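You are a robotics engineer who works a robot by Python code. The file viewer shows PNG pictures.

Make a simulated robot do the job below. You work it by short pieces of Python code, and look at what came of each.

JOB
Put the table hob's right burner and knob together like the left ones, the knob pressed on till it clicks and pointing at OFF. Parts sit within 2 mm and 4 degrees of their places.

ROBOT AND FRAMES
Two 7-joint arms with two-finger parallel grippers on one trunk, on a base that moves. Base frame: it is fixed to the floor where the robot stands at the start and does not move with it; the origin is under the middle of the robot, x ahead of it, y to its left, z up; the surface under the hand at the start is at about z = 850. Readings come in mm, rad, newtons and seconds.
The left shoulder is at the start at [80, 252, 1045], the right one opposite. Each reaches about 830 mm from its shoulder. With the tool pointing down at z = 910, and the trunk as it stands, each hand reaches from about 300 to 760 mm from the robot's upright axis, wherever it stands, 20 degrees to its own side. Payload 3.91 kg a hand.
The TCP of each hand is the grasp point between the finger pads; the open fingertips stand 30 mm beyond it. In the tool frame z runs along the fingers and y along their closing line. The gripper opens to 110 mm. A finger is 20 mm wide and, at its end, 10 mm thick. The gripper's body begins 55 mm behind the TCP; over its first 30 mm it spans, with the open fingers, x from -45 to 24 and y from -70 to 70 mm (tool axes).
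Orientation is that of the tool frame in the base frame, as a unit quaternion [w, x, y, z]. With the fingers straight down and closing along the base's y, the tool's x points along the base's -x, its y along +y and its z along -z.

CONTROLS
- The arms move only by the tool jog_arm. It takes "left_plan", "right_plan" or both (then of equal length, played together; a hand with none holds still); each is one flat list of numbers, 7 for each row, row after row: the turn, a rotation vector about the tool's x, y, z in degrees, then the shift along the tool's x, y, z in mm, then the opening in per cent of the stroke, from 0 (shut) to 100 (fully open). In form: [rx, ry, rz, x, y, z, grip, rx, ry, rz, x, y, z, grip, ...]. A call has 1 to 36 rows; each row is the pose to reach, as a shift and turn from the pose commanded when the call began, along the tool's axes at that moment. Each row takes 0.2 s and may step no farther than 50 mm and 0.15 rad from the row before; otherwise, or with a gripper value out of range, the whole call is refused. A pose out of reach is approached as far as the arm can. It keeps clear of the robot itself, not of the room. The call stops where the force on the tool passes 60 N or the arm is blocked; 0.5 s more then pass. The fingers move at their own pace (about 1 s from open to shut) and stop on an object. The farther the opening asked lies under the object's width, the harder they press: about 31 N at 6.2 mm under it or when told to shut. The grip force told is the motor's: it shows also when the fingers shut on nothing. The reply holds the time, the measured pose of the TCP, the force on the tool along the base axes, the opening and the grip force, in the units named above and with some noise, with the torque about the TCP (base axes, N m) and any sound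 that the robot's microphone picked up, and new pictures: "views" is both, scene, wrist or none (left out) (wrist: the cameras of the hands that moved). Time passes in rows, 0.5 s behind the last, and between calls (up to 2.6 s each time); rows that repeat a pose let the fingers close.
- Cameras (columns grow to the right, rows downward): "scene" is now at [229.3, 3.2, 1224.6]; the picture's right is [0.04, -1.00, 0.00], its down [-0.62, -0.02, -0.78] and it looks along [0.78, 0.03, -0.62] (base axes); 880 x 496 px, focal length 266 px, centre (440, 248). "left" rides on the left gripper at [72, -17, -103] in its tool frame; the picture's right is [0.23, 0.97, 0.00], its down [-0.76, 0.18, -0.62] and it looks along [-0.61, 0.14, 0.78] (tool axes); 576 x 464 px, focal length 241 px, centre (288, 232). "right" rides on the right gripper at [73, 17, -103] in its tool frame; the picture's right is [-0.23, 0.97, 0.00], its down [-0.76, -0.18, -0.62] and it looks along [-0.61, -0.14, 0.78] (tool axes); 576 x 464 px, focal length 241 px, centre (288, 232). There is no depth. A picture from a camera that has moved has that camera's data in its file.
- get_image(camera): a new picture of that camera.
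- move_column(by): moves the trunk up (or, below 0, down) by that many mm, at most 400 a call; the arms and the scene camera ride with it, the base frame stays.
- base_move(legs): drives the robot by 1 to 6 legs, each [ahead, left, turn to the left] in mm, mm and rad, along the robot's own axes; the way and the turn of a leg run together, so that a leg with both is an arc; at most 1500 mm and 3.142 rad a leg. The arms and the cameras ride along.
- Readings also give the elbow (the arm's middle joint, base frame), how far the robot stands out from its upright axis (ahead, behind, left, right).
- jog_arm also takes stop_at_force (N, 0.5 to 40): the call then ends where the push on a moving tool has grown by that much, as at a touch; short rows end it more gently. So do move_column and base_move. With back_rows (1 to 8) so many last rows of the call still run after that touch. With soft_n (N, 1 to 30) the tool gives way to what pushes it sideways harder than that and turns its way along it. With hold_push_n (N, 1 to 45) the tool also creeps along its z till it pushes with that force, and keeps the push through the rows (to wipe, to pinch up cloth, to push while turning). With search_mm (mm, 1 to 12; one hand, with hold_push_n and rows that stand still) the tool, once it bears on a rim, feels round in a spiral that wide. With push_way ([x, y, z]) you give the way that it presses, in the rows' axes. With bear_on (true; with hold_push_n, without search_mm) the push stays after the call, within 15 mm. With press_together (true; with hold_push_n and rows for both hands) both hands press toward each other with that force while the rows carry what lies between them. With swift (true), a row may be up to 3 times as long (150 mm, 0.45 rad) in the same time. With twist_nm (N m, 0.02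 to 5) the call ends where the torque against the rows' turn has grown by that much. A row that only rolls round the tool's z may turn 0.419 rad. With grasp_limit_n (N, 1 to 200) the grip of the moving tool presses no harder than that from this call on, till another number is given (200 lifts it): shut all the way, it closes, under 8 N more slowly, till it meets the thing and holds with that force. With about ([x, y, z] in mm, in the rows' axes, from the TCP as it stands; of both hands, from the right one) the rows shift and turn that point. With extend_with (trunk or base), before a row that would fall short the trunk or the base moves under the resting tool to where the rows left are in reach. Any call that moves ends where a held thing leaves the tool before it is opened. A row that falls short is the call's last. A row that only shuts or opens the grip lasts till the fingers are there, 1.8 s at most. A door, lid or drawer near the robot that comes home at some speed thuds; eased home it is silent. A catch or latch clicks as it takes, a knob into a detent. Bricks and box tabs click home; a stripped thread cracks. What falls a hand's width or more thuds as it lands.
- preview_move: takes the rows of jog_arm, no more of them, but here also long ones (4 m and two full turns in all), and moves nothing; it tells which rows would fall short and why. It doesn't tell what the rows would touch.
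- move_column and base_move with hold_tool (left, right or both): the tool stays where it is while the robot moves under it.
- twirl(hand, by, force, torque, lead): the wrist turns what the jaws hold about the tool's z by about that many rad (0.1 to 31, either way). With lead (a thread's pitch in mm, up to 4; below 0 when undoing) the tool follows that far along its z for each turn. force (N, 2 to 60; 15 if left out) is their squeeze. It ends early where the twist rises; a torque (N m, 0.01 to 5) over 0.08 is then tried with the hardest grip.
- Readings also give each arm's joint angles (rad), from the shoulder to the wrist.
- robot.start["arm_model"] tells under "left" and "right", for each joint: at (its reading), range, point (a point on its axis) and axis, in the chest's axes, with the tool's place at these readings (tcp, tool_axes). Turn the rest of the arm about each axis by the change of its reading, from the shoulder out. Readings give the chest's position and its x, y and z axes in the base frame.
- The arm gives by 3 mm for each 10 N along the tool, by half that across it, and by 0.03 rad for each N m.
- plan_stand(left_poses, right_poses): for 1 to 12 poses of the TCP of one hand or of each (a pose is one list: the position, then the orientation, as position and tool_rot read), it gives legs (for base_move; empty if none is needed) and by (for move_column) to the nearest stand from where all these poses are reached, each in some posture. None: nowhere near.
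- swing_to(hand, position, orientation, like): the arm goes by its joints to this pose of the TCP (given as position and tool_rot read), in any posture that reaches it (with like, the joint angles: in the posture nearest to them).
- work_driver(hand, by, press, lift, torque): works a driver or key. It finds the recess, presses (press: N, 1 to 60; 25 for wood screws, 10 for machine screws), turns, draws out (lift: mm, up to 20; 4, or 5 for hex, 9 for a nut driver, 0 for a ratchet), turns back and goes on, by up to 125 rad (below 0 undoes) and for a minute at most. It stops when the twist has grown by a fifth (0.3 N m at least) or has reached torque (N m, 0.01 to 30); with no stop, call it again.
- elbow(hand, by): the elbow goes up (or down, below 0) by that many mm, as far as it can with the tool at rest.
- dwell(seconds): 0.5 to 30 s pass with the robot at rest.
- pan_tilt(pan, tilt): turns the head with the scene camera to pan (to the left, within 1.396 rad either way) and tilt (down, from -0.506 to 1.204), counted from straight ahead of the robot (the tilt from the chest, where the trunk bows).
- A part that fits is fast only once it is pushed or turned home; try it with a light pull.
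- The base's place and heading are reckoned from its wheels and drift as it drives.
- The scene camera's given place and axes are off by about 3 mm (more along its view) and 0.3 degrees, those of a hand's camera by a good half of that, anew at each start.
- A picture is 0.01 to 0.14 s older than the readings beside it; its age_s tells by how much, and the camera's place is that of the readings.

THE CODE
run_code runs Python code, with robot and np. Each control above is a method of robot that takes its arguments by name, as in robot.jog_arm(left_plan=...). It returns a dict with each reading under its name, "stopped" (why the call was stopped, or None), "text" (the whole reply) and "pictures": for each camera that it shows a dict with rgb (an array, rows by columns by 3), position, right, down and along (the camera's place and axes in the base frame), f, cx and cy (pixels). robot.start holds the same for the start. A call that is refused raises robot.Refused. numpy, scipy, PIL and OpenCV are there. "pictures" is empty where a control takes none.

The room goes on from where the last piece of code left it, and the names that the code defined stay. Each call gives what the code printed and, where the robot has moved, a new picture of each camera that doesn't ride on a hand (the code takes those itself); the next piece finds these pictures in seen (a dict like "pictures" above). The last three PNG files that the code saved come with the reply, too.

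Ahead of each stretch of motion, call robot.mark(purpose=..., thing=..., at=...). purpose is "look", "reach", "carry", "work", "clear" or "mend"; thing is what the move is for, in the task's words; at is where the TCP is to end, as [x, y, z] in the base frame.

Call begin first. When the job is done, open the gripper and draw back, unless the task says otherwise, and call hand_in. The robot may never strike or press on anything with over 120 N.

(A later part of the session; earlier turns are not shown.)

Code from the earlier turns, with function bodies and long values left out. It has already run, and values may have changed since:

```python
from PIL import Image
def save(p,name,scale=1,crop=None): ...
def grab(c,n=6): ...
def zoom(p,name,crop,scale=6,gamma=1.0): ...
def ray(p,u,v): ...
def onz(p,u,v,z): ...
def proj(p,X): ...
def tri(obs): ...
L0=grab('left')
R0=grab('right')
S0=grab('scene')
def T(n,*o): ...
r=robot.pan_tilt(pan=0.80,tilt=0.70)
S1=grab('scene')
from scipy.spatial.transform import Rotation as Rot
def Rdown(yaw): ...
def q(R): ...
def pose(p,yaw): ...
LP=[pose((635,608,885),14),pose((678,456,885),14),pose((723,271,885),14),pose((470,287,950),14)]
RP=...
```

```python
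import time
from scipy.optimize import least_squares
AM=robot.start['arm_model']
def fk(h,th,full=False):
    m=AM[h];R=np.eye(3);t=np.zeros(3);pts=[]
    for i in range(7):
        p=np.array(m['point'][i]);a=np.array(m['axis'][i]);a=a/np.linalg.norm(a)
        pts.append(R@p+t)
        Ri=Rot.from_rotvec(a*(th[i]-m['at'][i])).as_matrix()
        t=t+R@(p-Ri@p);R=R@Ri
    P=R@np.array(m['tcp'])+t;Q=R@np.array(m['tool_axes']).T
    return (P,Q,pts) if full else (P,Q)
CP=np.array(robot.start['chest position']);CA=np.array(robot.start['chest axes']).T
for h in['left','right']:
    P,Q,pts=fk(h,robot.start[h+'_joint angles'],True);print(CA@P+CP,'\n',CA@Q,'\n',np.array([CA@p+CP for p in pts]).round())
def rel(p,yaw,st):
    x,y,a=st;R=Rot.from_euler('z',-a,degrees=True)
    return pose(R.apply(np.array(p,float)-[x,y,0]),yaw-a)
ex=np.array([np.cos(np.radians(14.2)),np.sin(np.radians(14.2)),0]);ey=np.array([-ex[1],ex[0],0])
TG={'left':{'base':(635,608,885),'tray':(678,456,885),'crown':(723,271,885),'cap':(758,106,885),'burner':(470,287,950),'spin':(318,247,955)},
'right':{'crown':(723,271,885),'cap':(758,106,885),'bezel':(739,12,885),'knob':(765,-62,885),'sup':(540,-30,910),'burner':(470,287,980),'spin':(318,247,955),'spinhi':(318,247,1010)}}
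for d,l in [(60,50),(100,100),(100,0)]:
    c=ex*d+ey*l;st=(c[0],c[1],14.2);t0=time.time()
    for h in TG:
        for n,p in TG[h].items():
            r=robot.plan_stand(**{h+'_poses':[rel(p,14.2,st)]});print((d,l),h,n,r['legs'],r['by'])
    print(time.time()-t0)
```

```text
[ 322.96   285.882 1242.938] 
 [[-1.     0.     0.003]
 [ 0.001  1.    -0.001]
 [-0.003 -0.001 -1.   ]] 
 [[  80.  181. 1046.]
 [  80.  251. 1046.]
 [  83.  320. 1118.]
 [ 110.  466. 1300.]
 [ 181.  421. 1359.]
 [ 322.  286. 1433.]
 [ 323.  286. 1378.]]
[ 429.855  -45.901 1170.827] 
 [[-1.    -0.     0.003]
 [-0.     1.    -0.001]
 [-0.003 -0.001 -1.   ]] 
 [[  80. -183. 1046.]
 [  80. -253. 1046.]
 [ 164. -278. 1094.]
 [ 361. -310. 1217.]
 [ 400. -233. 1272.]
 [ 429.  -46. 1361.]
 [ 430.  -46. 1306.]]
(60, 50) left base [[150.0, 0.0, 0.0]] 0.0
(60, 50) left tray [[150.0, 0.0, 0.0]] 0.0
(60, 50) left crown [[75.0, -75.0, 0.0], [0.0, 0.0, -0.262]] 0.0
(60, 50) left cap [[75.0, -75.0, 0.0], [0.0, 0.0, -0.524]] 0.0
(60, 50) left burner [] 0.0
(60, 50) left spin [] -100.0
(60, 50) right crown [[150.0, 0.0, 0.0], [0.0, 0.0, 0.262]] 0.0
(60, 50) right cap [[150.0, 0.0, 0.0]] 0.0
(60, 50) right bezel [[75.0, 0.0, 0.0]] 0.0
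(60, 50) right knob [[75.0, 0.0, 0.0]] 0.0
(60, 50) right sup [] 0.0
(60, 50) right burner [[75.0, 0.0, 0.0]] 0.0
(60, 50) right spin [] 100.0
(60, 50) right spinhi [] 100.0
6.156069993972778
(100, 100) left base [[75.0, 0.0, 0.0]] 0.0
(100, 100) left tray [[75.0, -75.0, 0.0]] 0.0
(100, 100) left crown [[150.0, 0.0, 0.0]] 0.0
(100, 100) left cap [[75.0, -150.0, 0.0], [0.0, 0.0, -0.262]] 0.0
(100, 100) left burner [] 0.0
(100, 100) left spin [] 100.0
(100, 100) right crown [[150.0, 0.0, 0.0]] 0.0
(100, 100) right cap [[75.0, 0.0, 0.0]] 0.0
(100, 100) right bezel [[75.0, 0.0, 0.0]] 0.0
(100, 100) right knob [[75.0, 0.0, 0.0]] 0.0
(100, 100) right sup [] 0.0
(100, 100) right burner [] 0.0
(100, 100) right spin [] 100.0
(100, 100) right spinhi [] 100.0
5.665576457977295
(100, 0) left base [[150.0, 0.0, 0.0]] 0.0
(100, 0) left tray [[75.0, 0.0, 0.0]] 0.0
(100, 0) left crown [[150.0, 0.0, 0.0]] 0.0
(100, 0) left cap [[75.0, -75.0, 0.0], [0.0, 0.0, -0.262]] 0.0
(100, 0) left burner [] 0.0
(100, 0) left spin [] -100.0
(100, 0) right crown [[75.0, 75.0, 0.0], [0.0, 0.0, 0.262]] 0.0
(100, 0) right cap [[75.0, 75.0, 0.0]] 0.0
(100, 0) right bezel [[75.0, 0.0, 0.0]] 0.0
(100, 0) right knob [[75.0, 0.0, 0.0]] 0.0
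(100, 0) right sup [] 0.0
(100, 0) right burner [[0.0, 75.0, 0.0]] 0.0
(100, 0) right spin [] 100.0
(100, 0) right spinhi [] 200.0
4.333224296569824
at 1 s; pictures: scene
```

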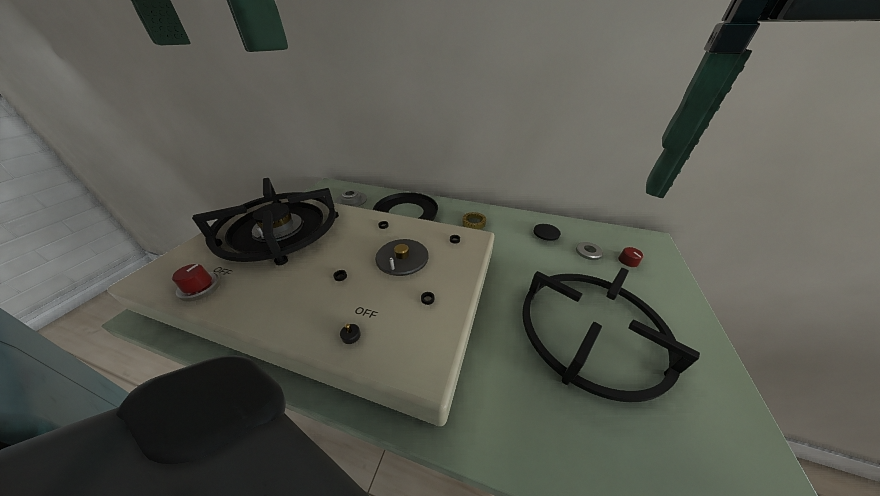

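```python
TG['left']['tray']=(678,456,885)
for d,l in [(130,100),(160,100),(160,150),(190,100)]:
    c=ex*d+ey*l;st=(c[0],c[1],14.2);t0=time.time()
    for h,ns in [('left',['base','tray','burner']),('left',['base','tray','burner','spin']),('left',['crown','burner']),('right',['crown','cap','burner']),('right',['cap','burner','spin']),('right',['bezel','knob','spin']),('right',['bezel','knob','spin','spinhi'])]:
        r=robot.plan_stand(**{h+'_poses':[rel(TG[h][n],14.2,st) for n in ns]});print((d,l),h,ns,r['legs'],r['by'])
    print(time.time()-t0)
```

```text
(130, 100) left ['base', 'tray', 'burner'] [[75.0, 0.0, 0.0]] 0.0
(130, 100) left ['base', 'tray', 'burner', 'spin'] [[0.0, 75.0, 0.0], [0.0, 0.0, -0.262]] 100.0
(130, 100) left ['crown', 'burner'] [[75.0, -75.0, 0.0]] 0.0
(130, 100) right ['crown', 'cap', 'burner'] [[0.0, 75.0, 0.0], [0.0, 0.0, 0.262]] 0.0
(130, 100) right ['cap', 'burner', 'spin'] [[0.0, 0.0, 0.262]] 100.0
(130, 100) right ['bezel', 'knob', 'spin'] [[0.0, 0.0, 0.262]] 100.0
(130, 100) right ['bezel', 'knob', 'spin', 'spinhi'] [[0.0, -75.0, 0.0], [0.0, 0.0, 0.262]] 100.0
3.1524055004119873
(160, 100) left ['base', 'tray', 'burner'] [[0.0, 0.0, -0.262]] 0.0
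(160, 100) left ['base', 'tray', 'burner', 'spin'] [[0.0, 150.0, 0.0], [0.0, 0.0, -0.262]] 100.0
(160, 100) left ['crown', 'burner'] [[75.0, -75.0, 0.0]] -100.0
(160, 100) right ['crown', 'cap', 'burner'] [[0.0, 0.0, 0.262]] 0.0
(160, 100) right ['cap', 'burner', 'spin'] [[0.0, -75.0, 0.0], [0.0, 0.0, 0.262]] 100.0
(160, 100) right ['bezel', 'knob', 'spin'] [[-75.0, -75.0, 0.0], [0.0, 0.0, 0.262]] 0.0
(160, 100) right ['bezel', 'knob', 'spin', 'spinhi'] [[-75.0, -75.0, 0.0], [0.0, 0.0, 0.262]] 0.0
3.2830324172973633
(160, 150) left ['base', 'tray', 'burner'] [[0.0, 0.0, -0.262]] 0.0
(160, 150) left ['base', 'tray', 'burner', 'spin'] [[0.0, 150.0, 0.0], [0.0, 0.0, -0.524]] 100.0
(160, 150) left ['crown', 'burner'] [[0.0, -75.0, 0.0], [0.0, 0.0, -0.262]] 0.0
(160, 150) right ['crown', 'cap', 'burner'] [[0.0, 0.0, 0.262]] 0.0
(160, 150) right ['cap', 'burner', 'spin'] [[0.0, -150.0, 0.0], [0.0, 0.0, 0.262]] 100.0
(160, 150) right ['bezel', 'knob', 'spin'] [[-75.0, -150.0, 0.0], [0.0, 0.0, 0.262]] 0.0
(160, 150) right ['bezel', 'knob', 'spin', 'spinhi'] [[-75.0, -150.0, 0.0], [0.0, 0.0, 0.262]] 0.0
3.1227848529815674
(190, 100) left ['base', 'tray', 'burner'] [] 0.0
(190, 100) left ['base', 'tray', 'burner', 'spin'] [[0.0, 75.0, 0.0], [0.0, 0.0, -0.524]] 200.0
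(190, 100) left ['crown', 'burner'] [[0.0, 0.0, -0.262]] 0.0
(190, 100) right ['crown', 'cap', 'burner'] [[0.0, 0.0, 0.262]] 0.0
(190, 100) right ['cap', 'burner', 'spin'] [[0.0, 0.0, 0.262]] 200.0
(190, 100) right ['bezel', 'knob', 'spin'] [[0.0, 0.0, 0.262]] 200.0
(190, 100) right ['bezel', 'knob', 'spin', 'spinhi'] [[0.0, 0.0, 0.262]] 200.0
2.903197765350342
at 1 s; pictures: scene
```

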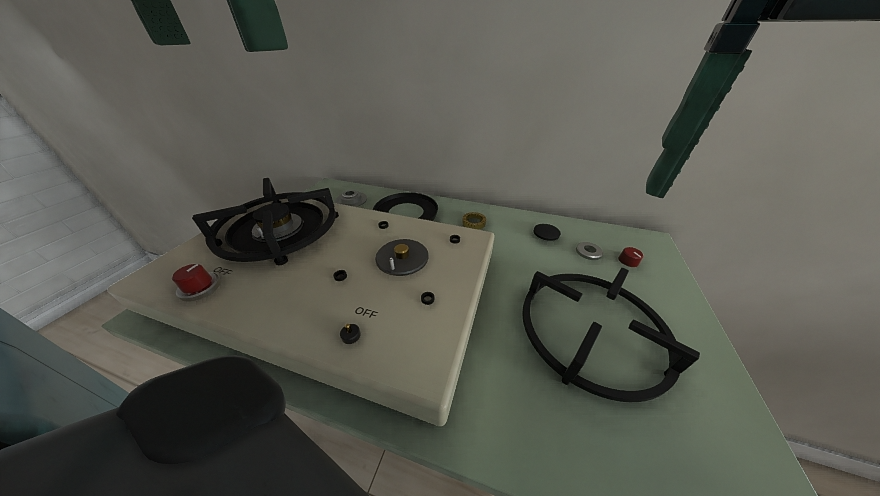

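```python
LAST=dict(robot.start)
def Rq(qq): return Rot.from_quat([qq[1],qq[2],qq[3],qq[0]])
def cur(h): return np.array(LAST[h+'_position'],float),Rq(LAST[h+'_tool_rot'])
def rows_for(h,poses,P0=None,R0=None):
    if P0 is None: P0,R0=cur(h)
    out=[]
    for P,R,g in poses:
        out+=list(np.degrees((R0.inv()*R).as_rotvec()))+list(R0.inv().apply(np.array(P,float)-P0))+[g]
    return [float(x) for x in out]
def vprev(h,st,up,seq):
    ps=[]
    for p,yaw in seq:
        a=rel(p,yaw,st);ps.append((np.array(a[:3])-[0,0,up],Rq(a[3:]),100))
    return robot.preview_move(**{h+'_plan':rows_for(h,ps)})['text']
def up(p,dz): return (p[0],p[1],p[2]+dz)
tl,tr=TG['left'],TG['right']
seqL=[(up(tl['tray'],130),14),(tl['tray'],14),(up(tl['burner'],60),14),(tl['burner'],14),(up(tl['base'],130),14),(tl['base'],14),(tl['burner'],14),(up(tl['crown'],130),14),(tl['crown'],14),(tl['burner'],14)]
seqR=[(up(tr['cap'],130),14),(tr['cap'],14),(tr['burner'],14),(tr['sup'],14),(up(tr['burner'],60),59),(tr['burner'],59),(tr['bezel'],14),(tr['spinhi'],40),(tr['spin'],40),(up(tr['knob'],130),14),(tr['knob'],-20),(tr['spinhi'],70),(tr['spin'],70)]
for d,l,hd,u in [(130,30,14,150),(110,30,14,150),(110,60,14,150),(110,30,14,200),(110,30,14,100),(90,30,10,150)]:
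    c=ex*d+ey*l;st=(c[0],c[1],hd)
    print((d,l,hd,u),c);print(' L',vprev('left',st,u,seqL));print(' R',vprev('right',st,u,seqR))
```

```text
(130, 30, 14, 150) [118.669  60.973   0.   ]
 L left hand would fall short: row 1, 2, 8, 9, 10 (row 1: joint 2 at its end (1 is at the shoulder); short by 5.0 mm and 0.0 rad; another posture of the arm reaches the last pose; with extend_with the robot looks for a place from which the rows are in reach)
 R right hand would fall short: row 8, 12 (row 8: the arm would meet the robot's body; short by 11.0 mm and 0.017 rad; another posture of the arm reaches the last pose; with extend_with the robot looks for a place from which the rows are in reach)
(110, 30, 14, 150) [99.28  56.067  0.   ]
 L left hand would fall short: row 1, 2, 3, 8, 9, 10 (row 1: joint 2 at its end (1 is at the shoulder); short by 33.0 mm and 0.0 rad; another posture of the arm reaches the last pose; with extend_with the robot looks for a place from which the rows are in reach)
 R every row is in reach
(110, 60, 14, 150) [91.921 85.151  0.   ]
 L left hand would fall short: row 1, 2, 3, 8, 9, 10 (row 1: joint 2 at its end (1 is at the shoulder); short by 61.0 mm and 0.0 rad; another posture of the arm reaches the last pose; with extend_with the robot looks for a place from which the rows are in reach)
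 R every row is in reach
(110, 30, 14, 200) [99.28  56.067  0.   ]
 L left hand would fall short: row 1, 2, 3, 8, 9, 10 (row 1: joint 2 at its end (1 is at the shoulder); short by 34.0 mm and 0.0 rad; another posture of the arm reaches the last pose; with extend_with the robot looks for a place from which the rows are in reach)
 R every row is in reach
(110, 30, 14, 100) [99.28  56.067  0.   ]
 L left hand would fall short: row 1, 2, 8, 9, 10 (row 1: joint 2 at its end (1 is at the shoulder); short by 35.0 mm and 0.0 rad; another posture of the arm reaches the last pose; with extend_with the robot looks for a place from which the rows are in reach)
 R right hand would fall short: row 8, 9, 12, 13 (row 8: the arm would meet the robot's body; short by 25.0 mm and 0.017 rad; another posture of the arm reaches the last pose; with extend_with the robot looks for a place from which the rows are in reach)
(90, 30, 10, 150) [79.891 51.161  0.   ]
 L left hand would fall short: row 2, 8, 9, 10 (row 2: joint 2 at its end (1 is at the shoulder); short by 83.0 mm and 0.0 rad; another posture of the arm reaches the last pose; with extend_with the robot looks for a place from which the rows are in reach)
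 R right hand would fall short: row 5 (row 5: the arm would meet the robot's body; short by 6.0 mm and 0.017 rad; another posture of the arm reaches the last pose; with extend_with the robot looks for a place from which the rows are in reach)
at 1 s; pictures: scene
```

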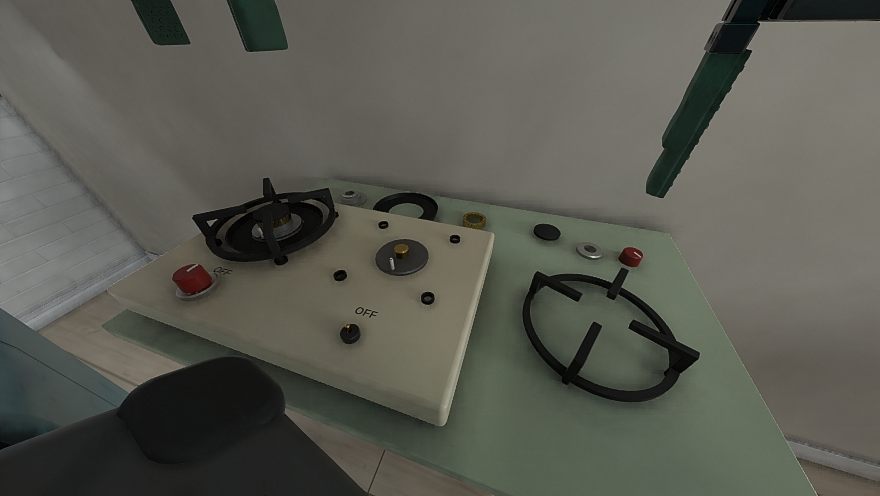

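```python
def chest_for(st,upz):
    R=Rot.from_euler('z',st[2],degrees=True).as_matrix()
    return R@(CP+[1.9,1.2,0])+[st[0],st[1],upz],R@CA
def ik(h,P,R,ch,seed,w=0.5):
    cp,ca=ch;rg=np.array(AM[h]['range']);Rm=R.as_matrix()
    def f(th):
        p,Q=fk(h,th)
        return np.r_[ca@p+cp-P,200*Rot.from_matrix(ca@Q@Rm.T).as_rotvec(),w*(th-seed)]
    s=least_squares(f,np.clip(seed,rg[:,0]+.06,rg[:,1]-.06),bounds=(rg[:,0]+.05,rg[:,1]-.05))
    el=ca@fk(h,s.x,True)[2][3]+cp
    return s.x,np.linalg.norm(s.fun[:6]),el
st=(105,58,13);ch=chest_for(st,180)
rng=np.random.default_rng(0);rg=np.array(AM['left']['range']);j0=np.array(LAST['left_joint angles'])
sol=[]
for i in range(40):
    th,e,el=ik('left',np.array((640,440,1050.)),Rdown(14),ch,rng.uniform(rg[:,0],rg[:,1]))
    if e<1: sol.append((np.abs(th-j0).sum(),th,el))
for s in sorted(sol,key=lambda s:s[0]): print(round(s[0],2),s[1],s[2].round())
```

```text
3.34 [-0.691  2.516  1.126  1.416 -1.285  1.354 -2.42 ] [ 359.  553. 1298.]
3.36 [-0.701  2.512  1.143  1.416 -1.296  1.363 -2.417] [ 358.  554. 1295.]
6.63 [ 1.776  0.558 -0.896  1.416 -1.986  1.957 -2.458] [ 367.  538. 1135.]
6.78 [ 1.895  0.622 -1.109  1.416 -1.832  1.838 -2.414] [ 362.  553. 1166.]
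7.6 [ 2.254  0.672 -1.693  1.415 -1.482  1.526 -2.387] [ 357.  564. 1251.]
7.71 [ 2.292  0.667 -1.754  1.415 -1.447  1.494 -2.39 ] [ 357.  563. 1260.]
10.8 [-0.691  2.516  1.125  1.416  1.857 -1.353  0.721] [ 359.  553. 1298.]
10.8 [-0.691  2.516  1.125  1.416  1.857 -1.353  0.721] [ 359.  553. 1298.]
10.8 [-0.691  2.516  1.126  1.416  1.857 -1.354  0.721] [ 359.  553. 1298.]
11.4 [-0.935  2.467  1.524  1.416  1.616 -1.566  0.757] [ 357.  565. 1240.]
11.83 [-1.102  2.478  1.793  1.416  1.46  -1.708  0.752] [ 359.  562. 1201.]
13.78 [ 1.776  0.559 -0.895  1.416  1.156 -1.957  0.683] [ 367.  538. 1135.]
13.78 [ 1.776  0.559 -0.895  1.416  1.156 -1.957  0.683] [ 367.  538. 1135.]
13.78 [ 1.776  0.559 -0.895  1.416  1.156 -1.957  0.683] [ 367.  538. 1135.]
14.45 [ 2.017  0.659 -1.312  1.416  1.438 -1.727  0.75 ] [ 359.  561. 1196.]
14.93 [ 2.196  0.675 -1.6    1.416  1.606 -1.575  0.757] [ 358.  565. 1238.]
at 1 s; pictures: none, as the robot has not moved
```

```python
def Rax(z,x):
    z=np.array(z,float);z/=np.linalg.norm(z);x=np.array(x,float);x-=z*(x@z);x/=np.linalg.norm(x)
    return Rot.from_matrix(np.c_[x,np.cross(z,x),z])
Rs=Rax((-0.5,1,-0.6),(0,0,1))
Rs2=Rax((-0.5,1,-0.6),(0,0,-1))
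for RR in (Rs2,):
  for z in [600,670,740,820,900,980]:
    for x in [180,120,60]:
        ps=[((450,-250,950),Rdown(0),0),((350,-200,z+60),RR,0),((x+120,0,z),RR,0),((x,0,z),RR,0)]
        try: t=robot.preview_move(right_plan=rows_for('right',ps))['text']
        except robot.Refused as e: t=str(e)
        print(z,x,t[:130])
```

```text
600 180 right hand would fall short: row 2, 3, 4 (row 2: joint 7 at its end (1 is at the shoulder); short by 173.0 mm and 1.257 rad; anoth
600 120 right hand would fall short: row 2, 3 (row 2: joint 7 at its end (1 is at the shoulder); short by 173.0 mm and 1.257 rad; another 
600 60 right hand would fall short: row 2, 3, 4 (row 2: joint 7 at its end (1 is at the shoulder); short by 173.0 mm and 1.257 rad; anoth
670 180 right hand would fall short: row 2, 3, 4 (row 2: joint 7 at its end (1 is at the shoulder); short by 140.0 mm and 1.257 rad; anoth
670 120 right hand would fall short: row 2, 3, 4 (row 2: joint 7 at its end (1 is at the shoulder); short by 140.0 mm and 1.257 rad; anoth
670 60 right hand would fall short: row 2, 3, 4 (row 2: joint 7 at its end (1 is at the shoulder); short by 140.0 mm and 1.257 rad; anoth
740 180 right hand would fall short: row 2, 3, 4 (row 2: joint 7 at its end (1 is at the shoulder); short by 101.0 mm and 1.204 rad; anoth
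740 120 right hand would fall short: row 2, 3, 4 (row 2: joint 7 at its end (1 is at the shoulder); short by 101.0 mm and 1.204 rad; anoth
740 60 right hand would fall short: row 2, 3, 4 (row 2: joint 7 at its end (1 is at the shoulder); short by 101.0 mm and 1.204 rad; the l
820 180 right hand would fall short: row 2, 3, 4 (row 2: joint 7 at its end (1 is at the shoulder); short by 71.0 mm and 1.187 rad; the la
820 120 right hand would fall short: row 2, 3, 4 (row 2: joint 7 at its end (1 is at the shoulder); short by 71.0 mm and 1.187 rad; the la
820 60 right hand would fall short: row 2, 3, 4 (row 2: joint 7 at its end (1 is at the shoulder); short by 71.0 mm and 1.187 rad; no cle
900 180 right hand would fall short: row 2, 3, 4 (row 2: joint 6, 7 at its end (1 is at the shoulder); short by 48.0 mm and 0.977 rad; the
900 120 right hand would fall short: row 2, 3, 4 (row 2: joint 6, 7 at its end (1 is at the shoulder); short by 48.0 mm and 0.977 rad; the
900 60 right hand would fall short: row 2, 3, 4 (row 2: joint 6, 7 at its end (1 is at the shoulder); short by 48.0 mm and 0.977 rad; no 
980 180 right hand would fall short: row 2, 3, 4 (row 2: joint 6, 7 at its end (1 is at the shoulder); short by 51.0 mm and 0.803 rad; the
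980 120 right hand would fall short: row 2, 3, 4 (row 2: joint 6, 7 at its end (1 is at the shoulder); short by 51.0 mm and 0.803 rad; the
980 60 right hand would fall short: row 2, 3, 4 (row 2: joint 6, 7 at its end (1 is at the shoulder); short by 51.0 mm and 0.803 rad; the
at 1 s; pictures: scene
```

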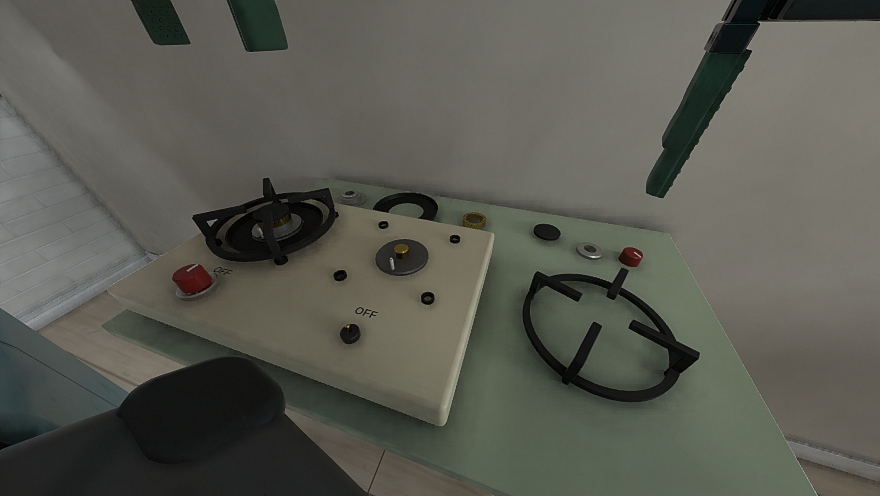

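```python
RR=Rot.from_euler('y',45,degrees=True)*Rdown(60)
print(RR.apply([0,0,1]))
for z in [560,630,700,770,840,910]:
    out=[]
    for x in [240,200,160,120,80,40,0]:
        ps=[((450,-60,900),Rdown(40),0),((330,0,z+60),RR,0),((x,0,z),RR,0)]
        try: t=robot.preview_move(right_plan=rows_for('right',ps))['text']
        except robot.Refused as e: t=str(e)
        if 'every' not in t: print(z,x,t[:140]);break
```

```text
[-0.707  0.    -0.707]
560 40 right hand would fall short: row 3 (row 3: the arm would meet the robot's body; short by 14.0 mm and 0.0 rad; the last pose is in reach with
700 40 right hand would fall short: row 3 (row 3: the arm would meet the robot's body; short by 11.0 mm and 0.0 rad; the last pose is in reach with
770 80 right hand would fall short: row 3 (row 3: the arm would meet the robot's body; short by 18.0 mm and 0.0 rad; the last pose is in reach with
840 120 right hand would fall short: row 3 (row 3: the arm would meet the robot's body; short by 24.0 mm and 0.0 rad; the last pose is in reach with
910 160 right hand would fall short: row 3 (row 3: the arm would meet the robot's body; short by 35.0 mm and 0.0 rad; the last pose is in reach with
at 1 s; pictures: scene
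```

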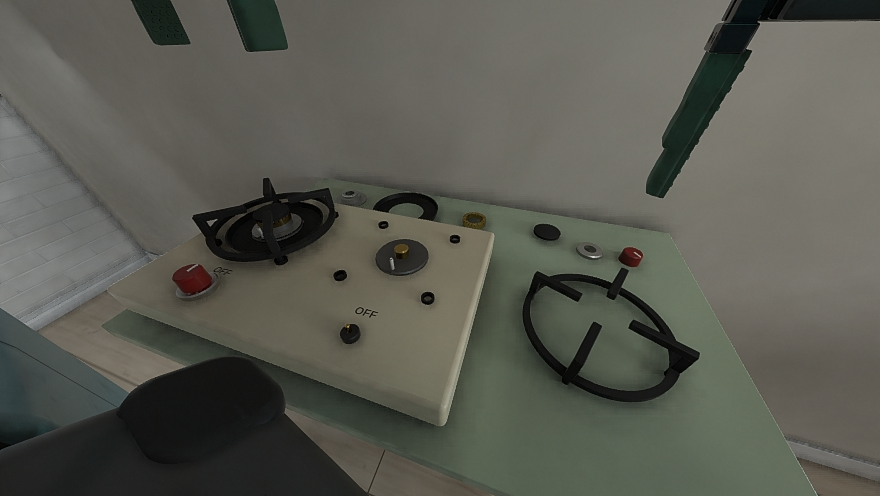

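```python
def upd(r):
    for k,v in r.items():
        if k not in('pictures','text'): LAST[k]=v
    return r
robot.mark(purpose="reach",thing="drip tray of the right burner (take the stand at the hob)",at=[353,410,1420])
r=upd(robot.move_column(by=180));print(r['text'])
S2=grab('scene')
```

```text
clock: 4.1
left_position: [325.2, 286.8, 1419.5]
left_tool_rot: [0.001, 0.001, 1.0, 0.001]
left_wrist_force: [0.7, 0.2, -0.4]
left_moment: [0.02, 0.0, 0.0]
left_grip_width: 110.0
left_grasp_force: 0.0
left_joint angles: [0.058, 2.423, 0.846, 1.635, -0.639, 1.892, -2.45]
left_elbow: [91.7, 451.5, 1490.4]
right_position: [432.1, -44.7, 1347.9]
right_tool_rot: [-0.001, -0.001, 1.0, 0.0]
right_wrist_force: [0.6, -0.2, -0.2]
right_moment: [-0.02, -0.01, 0.01]
right_grip_width: 110.1
right_grasp_force: 0.1
right_joint angles: [2.309, 0.213, -1.335, 1.293, -1.154, 2.004, -1.911]
right_elbow: [314.6, -292.6, 1397.9]
trunk travel left (down, up): [-487.0, 27.0]
robot x, y, heading: [-1.8, -1.4, 0.004]
stands out: [479.0, 280.0, 536.0, 368.0]
chest position: [8.6, -0.2, 1238.9]
chest axes: [[0.971, -0.0001, -0.2392], [0.0001, 1.0, 0.0001], [0.2392, -0.0001, 0.971]]
head pan, tilt: [0.565, 0.691]
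at 4 s; pictures: scene
```

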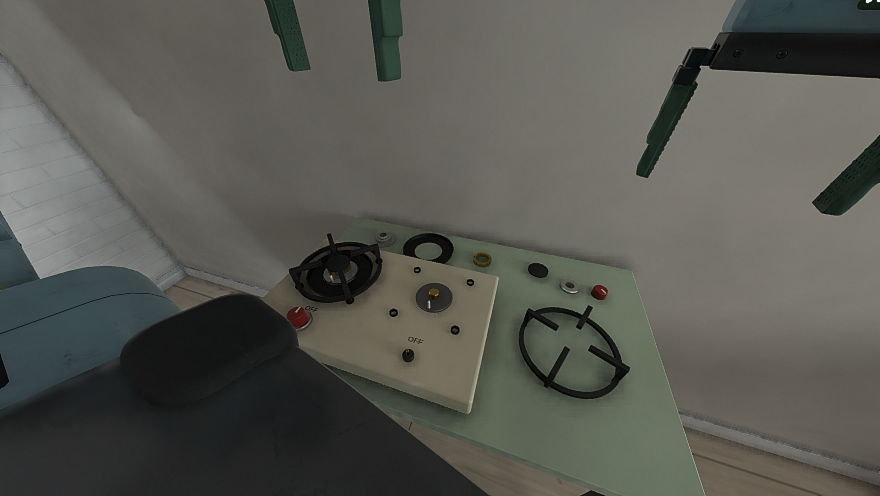

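```python
print({k:v for k,v in S2.items() if k!='rgb'})
CP=np.array(LAST['chest position']);CA=np.array(LAST['chest axes']).T
for z in [700,770,840,910,980,1050]:
    for x in [240,200,160,120,80,40,0]:
        ps=[((400,-60,1080),Rdown(40),0),((300,0,z+60),RR,0),((x,0,z),RR,0)]
        t=robot.preview_move(right_plan=rows_for('right',ps))['text']
        if 'every' not in t: print(z,x,t[:140]);break
for d,l,hd in [(150,30,14),(165,30,14),(180,30,14),(165,60,12),(180,70,12)]:
    c=ex*d+ey*l;st=(c[0],c[1],hd)
    print((d,l,hd),c);print(' R',vprev('right',st,0,seqR))
    ch=chest_for(st,0);seed=np.array([1.9,0.6,-1.6,1.4,-1.5,1.5,-2.4])
    for n in['tray','base','crown','burner']:
        th,e,el=ik('left',np.array(tl[n],float),Rdown(14),ch,seed);print('  ',n,th,round(e,1),el.round())
L2=grab('left');R2=grab('right');save(L2,'a.png',2);save(R2,'b.png',2)
```

```text
{'position': array([ 120.9,   45.6, 1425.6]), 'right': array([ 0.536, -0.844, -0.001]), 'down': array([-0.539, -0.342, -0.77 ]), 'along': array([ 0.65 ,  0.413, -0.638]), 'f': 265.9, 'cx': 440.0, 'cy': 248.0, 'age_s': 0.045}
700 240 right hand would fall short: row 2, 3 (row 2: joint 7 at its end (1 is at the shoulder); short by 46.0 mm and 0.122 rad; another posture of 
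770 40 right hand would fall short: row 3 (row 3: the arm would meet the robot's body; short by 13.0 mm and 0.0 rad; no clear posture reaches the l
840 80 right hand would fall short: row 3 (row 3: the arm would meet the robot's body; short by 6.0 mm and 0.0 rad; no clear posture reaches the la
910 80 right hand would fall short: row 3 (row 3: the arm would meet the robot's body; short by 39.0 mm and 0.0 rad; no clear posture reaches the l
980 120 right hand would fall short: row 3 (row 3: the arm would meet the robot's body; short by 15.0 mm and 0.0 rad; no clear posture reaches the l
1050 120 right hand would fall short: row 3 (row 3: the arm would meet the robot's body; short by 35.0 mm and 0.0 rad; no clear posture reaches the l
(150, 30, 14) [138.058  65.879   0.   ]
 R every row is in reach
   tray [ 1.596  0.389 -1.695  0.835 -1.583  1.284 -2.682] 0.0 [ 384.  490. 1162.]
   base [ 1.574  0.612 -1.652  0.773 -1.571  1.264 -2.952] 7.4 [ 338.  548. 1164.]
   crown [ 1.572 -0.118 -1.692  0.406 -1.582  1.316 -2.602] 0.0 [ 430.  329. 1153.]
   burner [ 1.682  0.651 -1.726  2.076 -1.777  1.418 -1.692] 0.0 [ 334.  559. 1193.]
(165, 30, 14) [152.599  69.559   0.   ]
 R every row is in reach
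   tray [ 1.602  0.45  -1.707  0.964 -1.599  1.276 -2.61 ] 0.0 [ 388.  510. 1165.]
   base [ 1.568  0.653 -1.642  0.835 -1.569  1.277 -2.952] 0.2 [ 343.  562. 1164.]
   crown [ 1.586 -0.006 -1.709  0.656 -1.603  1.309 -2.459] 0.0 [ 442.  370. 1156.]
   burner [ 1.673  0.661 -1.726  2.128 -1.793  1.427 -1.65 ] 0.0 [ 346.  565. 1191.]
(180, 30, 14) [167.141  73.239   0.   ]
 R right hand would fall short: row 8, 9 (row 8: the arm would meet the robot's body; short by 12.0 mm and 0.017 rad; another posture of the arm reaches the last pose; with extend_with the robot looks for a place from which the rows are in reach)
   tray [ 1.607  0.502 -1.718  1.075 -1.616  1.269 -2.547] 0.0 [ 392.  528. 1167.]
   base [ 1.587  0.716 -1.691  0.958 -1.557  1.254 -2.891] 0.0 [ 343.  580. 1170.]
   crown [ 1.594  0.06  -1.72   0.814 -1.621  1.304 -2.365] 0.0 [ 453.  395. 1157.]
   burner [ 1.664  0.67  -1.726  2.179 -1.81   1.436 -1.607] 0.0 [ 358.  571. 1188.]
(165, 60, 12) [145.24   98.642   0.   ]
 R every row is in reach
   tray [ 1.605  0.462 -1.713  1.023 -1.61   1.274 -2.526] 0.0 [ 394.  535. 1166.]
   base [ 1.589  0.703 -1.693  0.965 -1.56   1.255 -2.836] 0.0 [ 342.  596. 1170.]
   crown [ 1.584 -0.032 -1.709  0.632 -1.603  1.31  -2.422] 0.0 [ 445.  380. 1155.]
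   burner [ 1.667  0.609 -1.72   2.118 -1.795  1.436 -1.573] 0.0 [ 367.  574. 1188.]
(180, 70, 12) [157.329 112.017   0.   ]
 R right hand would fall short: row 8, 9 (row 8: the arm would meet the robot's body; short by 15.0 mm and 0.017 rad; another posture of the arm reaches the last pose; with extend_with the robot looks for a place from which the rows are in reach)
   tray [ 1.609  0.489 -1.723  1.123 -1.629  1.27  -2.45 ] 0.0 [ 401.  556. 1168.]
   base [ 1.597  0.749 -1.71   1.088 -1.58   1.244 -2.755] 0.0 [ 343.  620. 1174.]
   crown [ 1.589  0.001 -1.719  0.752 -1.618  1.308 -2.332] 0.0 [ 457.  404. 1156.]
   burner [ 1.656  0.581 -1.718  2.151 -1.809  1.45  -1.512] 0.0 [ 385.  580. 1184.]
at 4 s; pictures: scene, a.png, b.png
```

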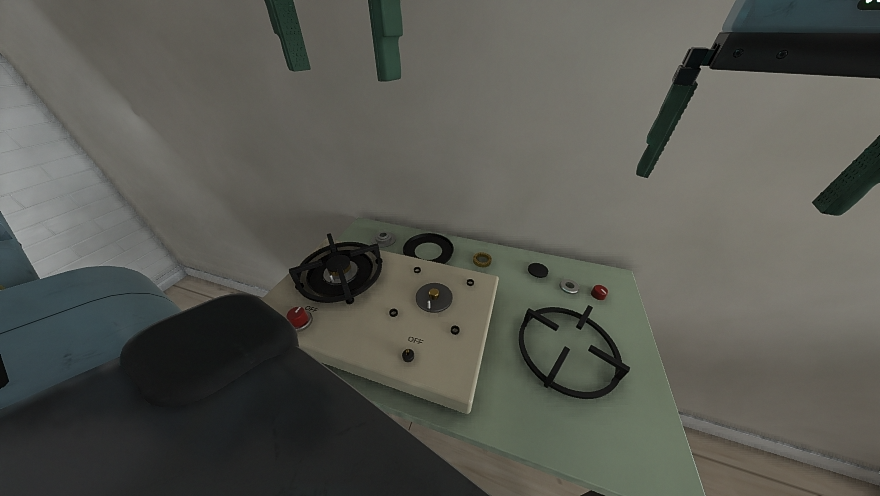

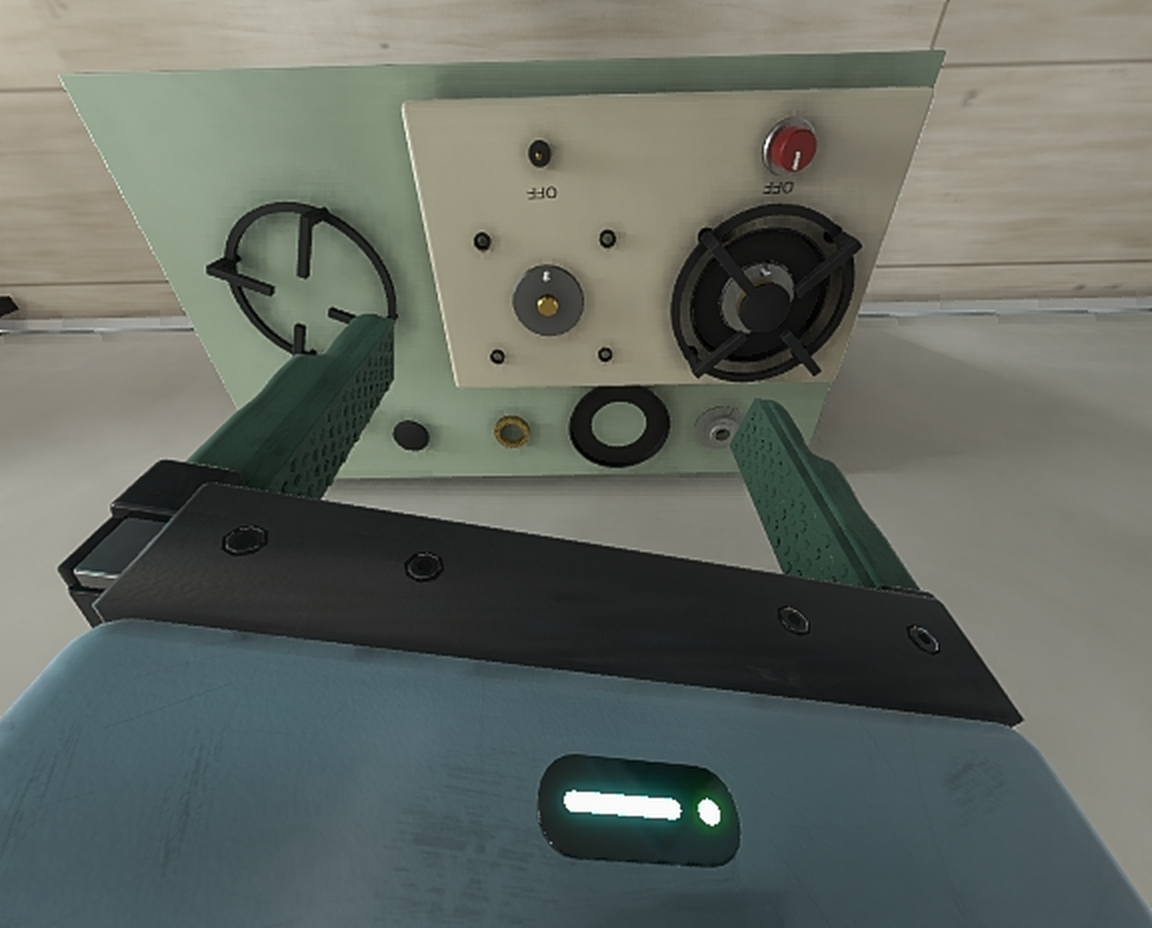

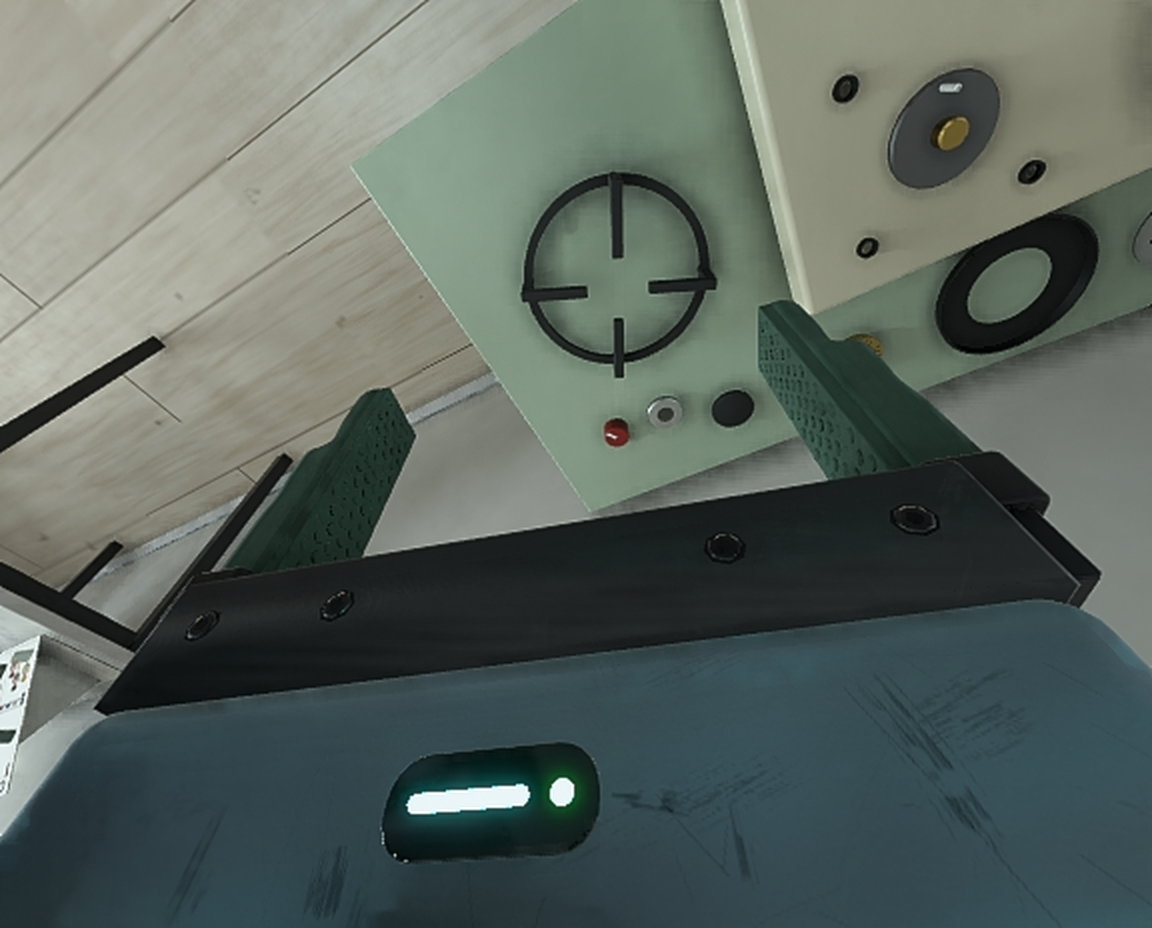

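```python
robot.mark(purpose="reach",thing="drip tray of the right burner (take the stand at the hob)",at=[405,449,1420])
r=upd(robot.base_move(legs=[[157,84,0.205]]));print(r['text'])
robot.mark(purpose="look",thing="table hob and its loose parts",at=LAST['left_position'])
r=upd(robot.pan_tilt(pan=0.15,tilt=0.92));print(r['text'])
S3=grab('scene');L3=grab('left');R3=grab('right')
save(L3,'a.png',2);save(R3,'b.png',2)
```

```text
clock: 6.2
left_position: [396.8, 442.9, 1421.3]
left_tool_rot: [0.002, -0.099, 0.995, 0.0]
left_wrist_force: [0.3, 0.2, 0.1]
left_moment: [0.0, -0.04, -0.01]
left_grip_width: 110.0
left_grasp_force: 0.0
left_joint angles: [0.061, 2.421, 0.848, 1.637, -0.639, 1.894, -2.45]
left_elbow: [139.2, 563.8, 1490.4]
right_position: [567.5, 139.1, 1350.8]
right_tool_rot: [0.001, -0.102, 0.995, 0.0]
right_wrist_force: [-0.2, 0.4, 0.1]
right_moment: [0.02, -0.02, -0.01]
right_grip_width: 110.1
right_grasp_force: 0.0
right_joint angles: [2.313, 0.215, -1.333, 1.295, -1.154, 2.005, -1.908]
right_elbow: [505.5, -128.2, 1398.7]
trunk travel left (down, up): [-487.0, 28.0]
robot x, y, heading: [139.5, 100.4, 0.201]
stands out: [475.0, 280.0, 536.0, 368.0]
chest position: [145.0, 99.4, 1237.8]
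chest axes: [[0.9516, 0.1953, -0.2375], [-0.201, 0.9796, 0.0003], [0.2327, 0.0475, 0.9714]]
head pan, tilt: [0.565, 0.691]
clock: 7.5
left_position: [398.0, 444.3, 1421.3]
left_tool_rot: [0.001, -0.099, 0.995, 0.0]
left_wrist_force: [0.3, 0.4, 0.8]
left_moment: [0.01, 0.0, -0.02]
left_grip_width: 110.0
left_grasp_force: 0.0
left_joint angles: [0.061, 2.421, 0.848, 1.637, -0.641, 1.894, -2.45]
left_elbow: [139.2, 563.8, 1490.4]
right_position: [568.2, 139.5, 1348.6]
right_tool_rot: [0.001, -0.102, 0.995, 0.0]
right_wrist_force: [-0.1, 0.4, 0.4]
right_moment: [-0.01, 0.01, -0.01]
right_grip_width: 110.1
right_grasp_force: 0.0
right_joint angles: [2.313, 0.215, -1.333, 1.297, -1.154, 2.005, -1.908]
right_elbow: [505.5, -128.2, 1398.7]
trunk travel left (down, up): [-487.0, 28.0]
robot x, y, heading: [139.6, 100.5, 0.201]
stands out: [476.0, 280.0, 536.0, 368.0]
chest position: [144.7, 98.2, 1237.5]
chest axes: [[0.9514, 0.1952, -0.2382], [-0.201, 0.9796, 0.0], [0.2334, 0.0479, 0.9712]]
head pan, tilt: [0.148, 0.922]
at 7 s; pictures: scene, a.png, b.png
```

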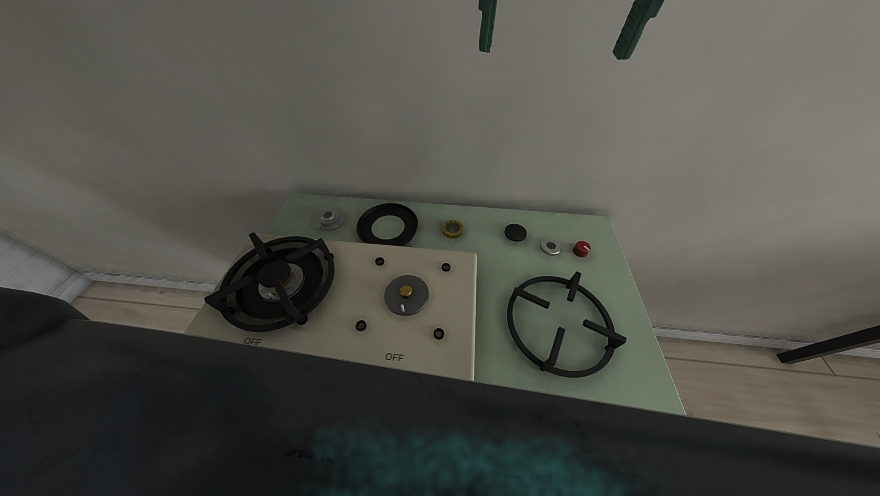

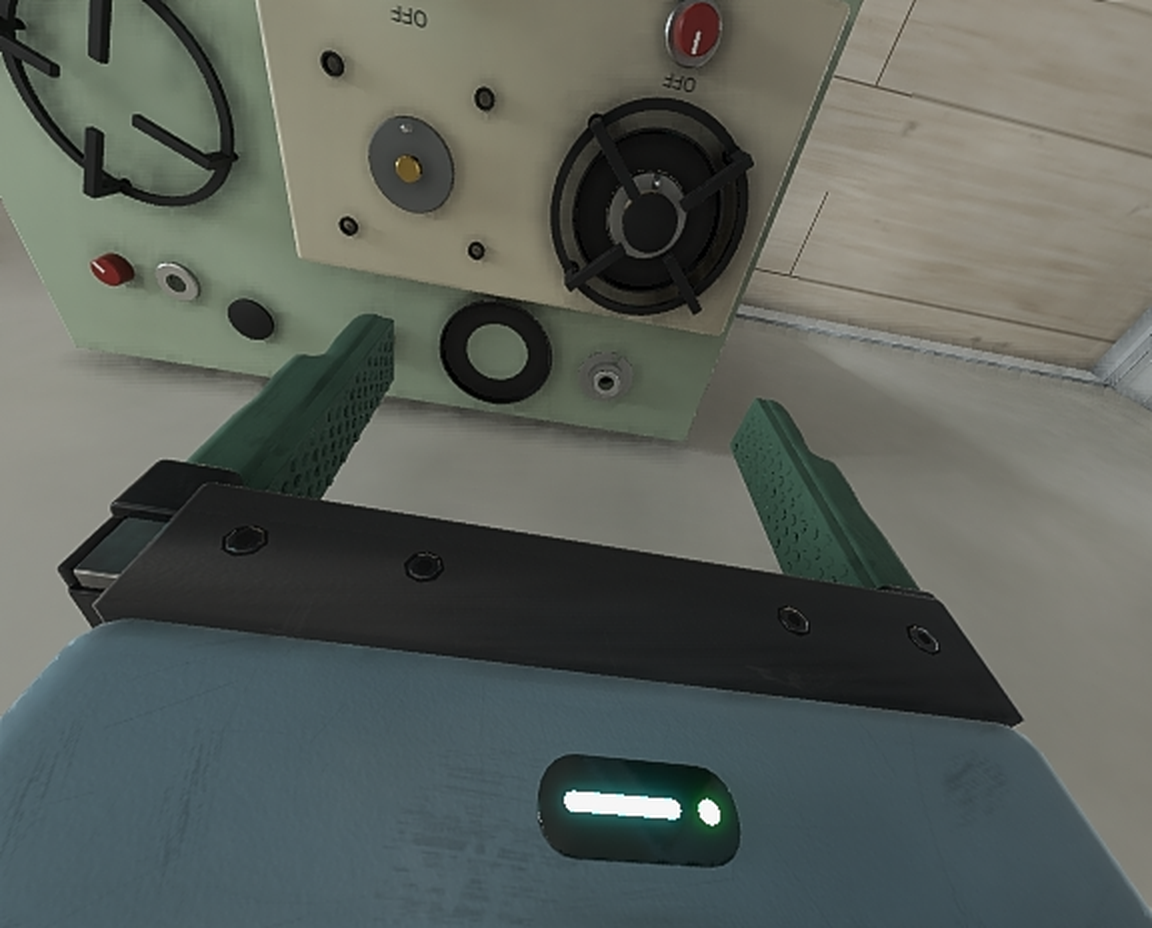

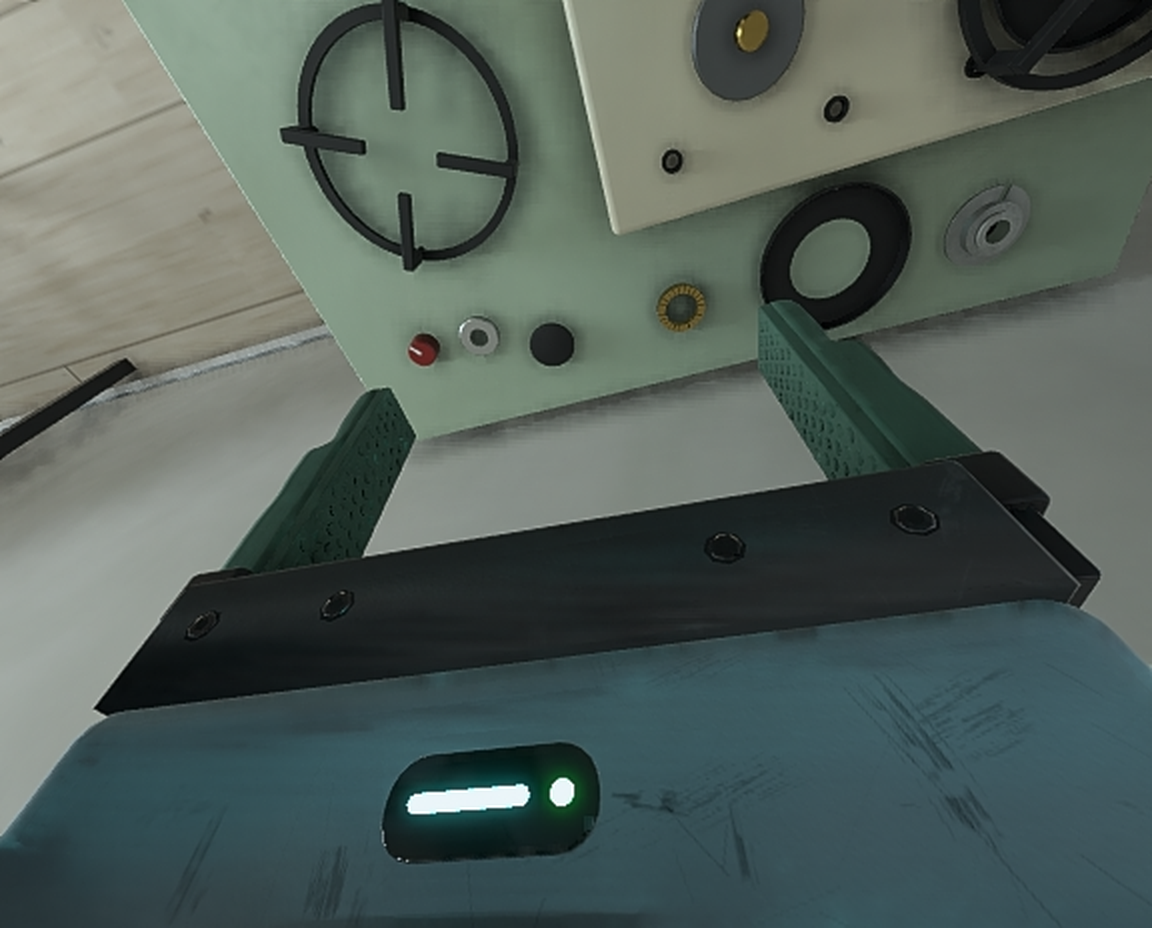

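```python
import cv2
from scipy.ndimage import map_coordinates, gaussian_filter
np.set_printoptions(precision=2,suppress=True)
T('sock NL',(S3,361.2,325.7),(L3,242.3,49.3))
T('sock NR',(S3,438.7,333.5),(L3,166.3,31.7))
T('sock FL',(S3,379.7,261.3),(L3,238,125.3),(R3,418,54.3))
T('sock FR',(S3,446,267.2),(L3,174.2,113),(R3,336,80.5))
T('jet top',(S3,405.8,290),(L3,203.3,84.5),(R3,376.3,15.5))
T('tray',(S3,387.5,227.3),(L3,248.7,176),(R3,415,129.5))
T('base top',(S3,328,213.7),(L3,303,191.3),(R3,498.3,116.3))
T('cap',(S3,515.7,232),(L3,125.5,159.5),(R3,276.3,172.3))
T('bezel',(S3,550.7,245.7),(L3,88.3,141.3),(R3,239.7,168.3))
T('crown',(S3,453,228.5),(R3,340.5,154))
def topview(p,c,z,half,res=0.25,gamma=0.7,grid=10,name=None):
    n=int(2*half/res);a=(np.arange(n)+.5)*res-half
    X=c[0]-a[:,None]+0*a[None,:];Y=c[1]-a[None,:]+0*a[:,None]
    uv=proj(p,np.stack([X,Y,np.full_like(X,z)],-1))-0.5
    im=cv2.remap(p['rgb'],uv[...,0].astype(np.float32),uv[...,1].astype(np.float32),cv2.INTER_CUBIC)
    im=((im/255.)**gamma*255).astype(np.uint8).copy()
    if grid:
        for k in range(-int(half//grid),int(half//grid)+1):
            i=int(round(n/2+k*grid/res));L=14 if k==0 else 6
            cv2.line(im,(i,0),(i,L),(255,255,0),1);cv2.line(im,(0,i),(L,i),(255,255,0),1)
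        cv2.drawMarker(im,(n//2,n//2),(0,255,255),cv2.MARKER_CROSS,8,1)
    if name: Image.fromarray(im).save(name)
    return im
def mont(ims,name): Image.fromarray(np.concatenate(ims,1)).save(name)
zoom(R3,'a.png',(320,80,530,180),8,0.6)
zoom(S3,'b.png',(300,195,480,250),9,0.6)
zoom(L3,'c.png',(210,40,390,210),6,0.6)
```

```text
sock NL [382.26 337.52 917.51] [array([ 0.8, -0.9]), array([ 0.6, -0.9])]
sock NR [418.57 194.85 915.95] [array([ 0.4, -0.6]), array([ 0.4, -0.5])]
sock FL [522.53 372.98 923.62] [array([-0. , -0.8]), array([ 0.4, -0.8]), array([-0.7,  0.4])]
sock FR [558.92 231.7  921.56] [array([-0.5, -0.7]), array([ 0.3, -0.7]), array([-0.9,  0.5])]
jet top [470.15 284.24 939.57] [array([-0.1, -0.9]), array([ 0.4, -0.9]), array([-0.7,  0.5])]
tray [670.36 440.89 854.47] [array([ 0.1, -0.8]), array([ 0.5, -0.6]), array([-0.6,  0.1])]
base top [639.46 605.27 878.03] [array([-0. , -0.3]), array([ 0.1, -0. ]), array([-0.4, -0.2])]
cap [767.47 105.12 860.51] [array([-0.9, -0.2]), array([0.1, 0. ]), array([-0.9,  0. ])]
bezel [755.74  10.02 856.89] [array([-0.8, -0.3]), array([ 0.3, -0.2]), array([-0.9,  0.1])]
crown [724.   269.13 857.25] [array([-0.7, -0.3]), array([-0.9,  0. ])]
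at 7 s; pictures: a.png, b.png, c.png
```

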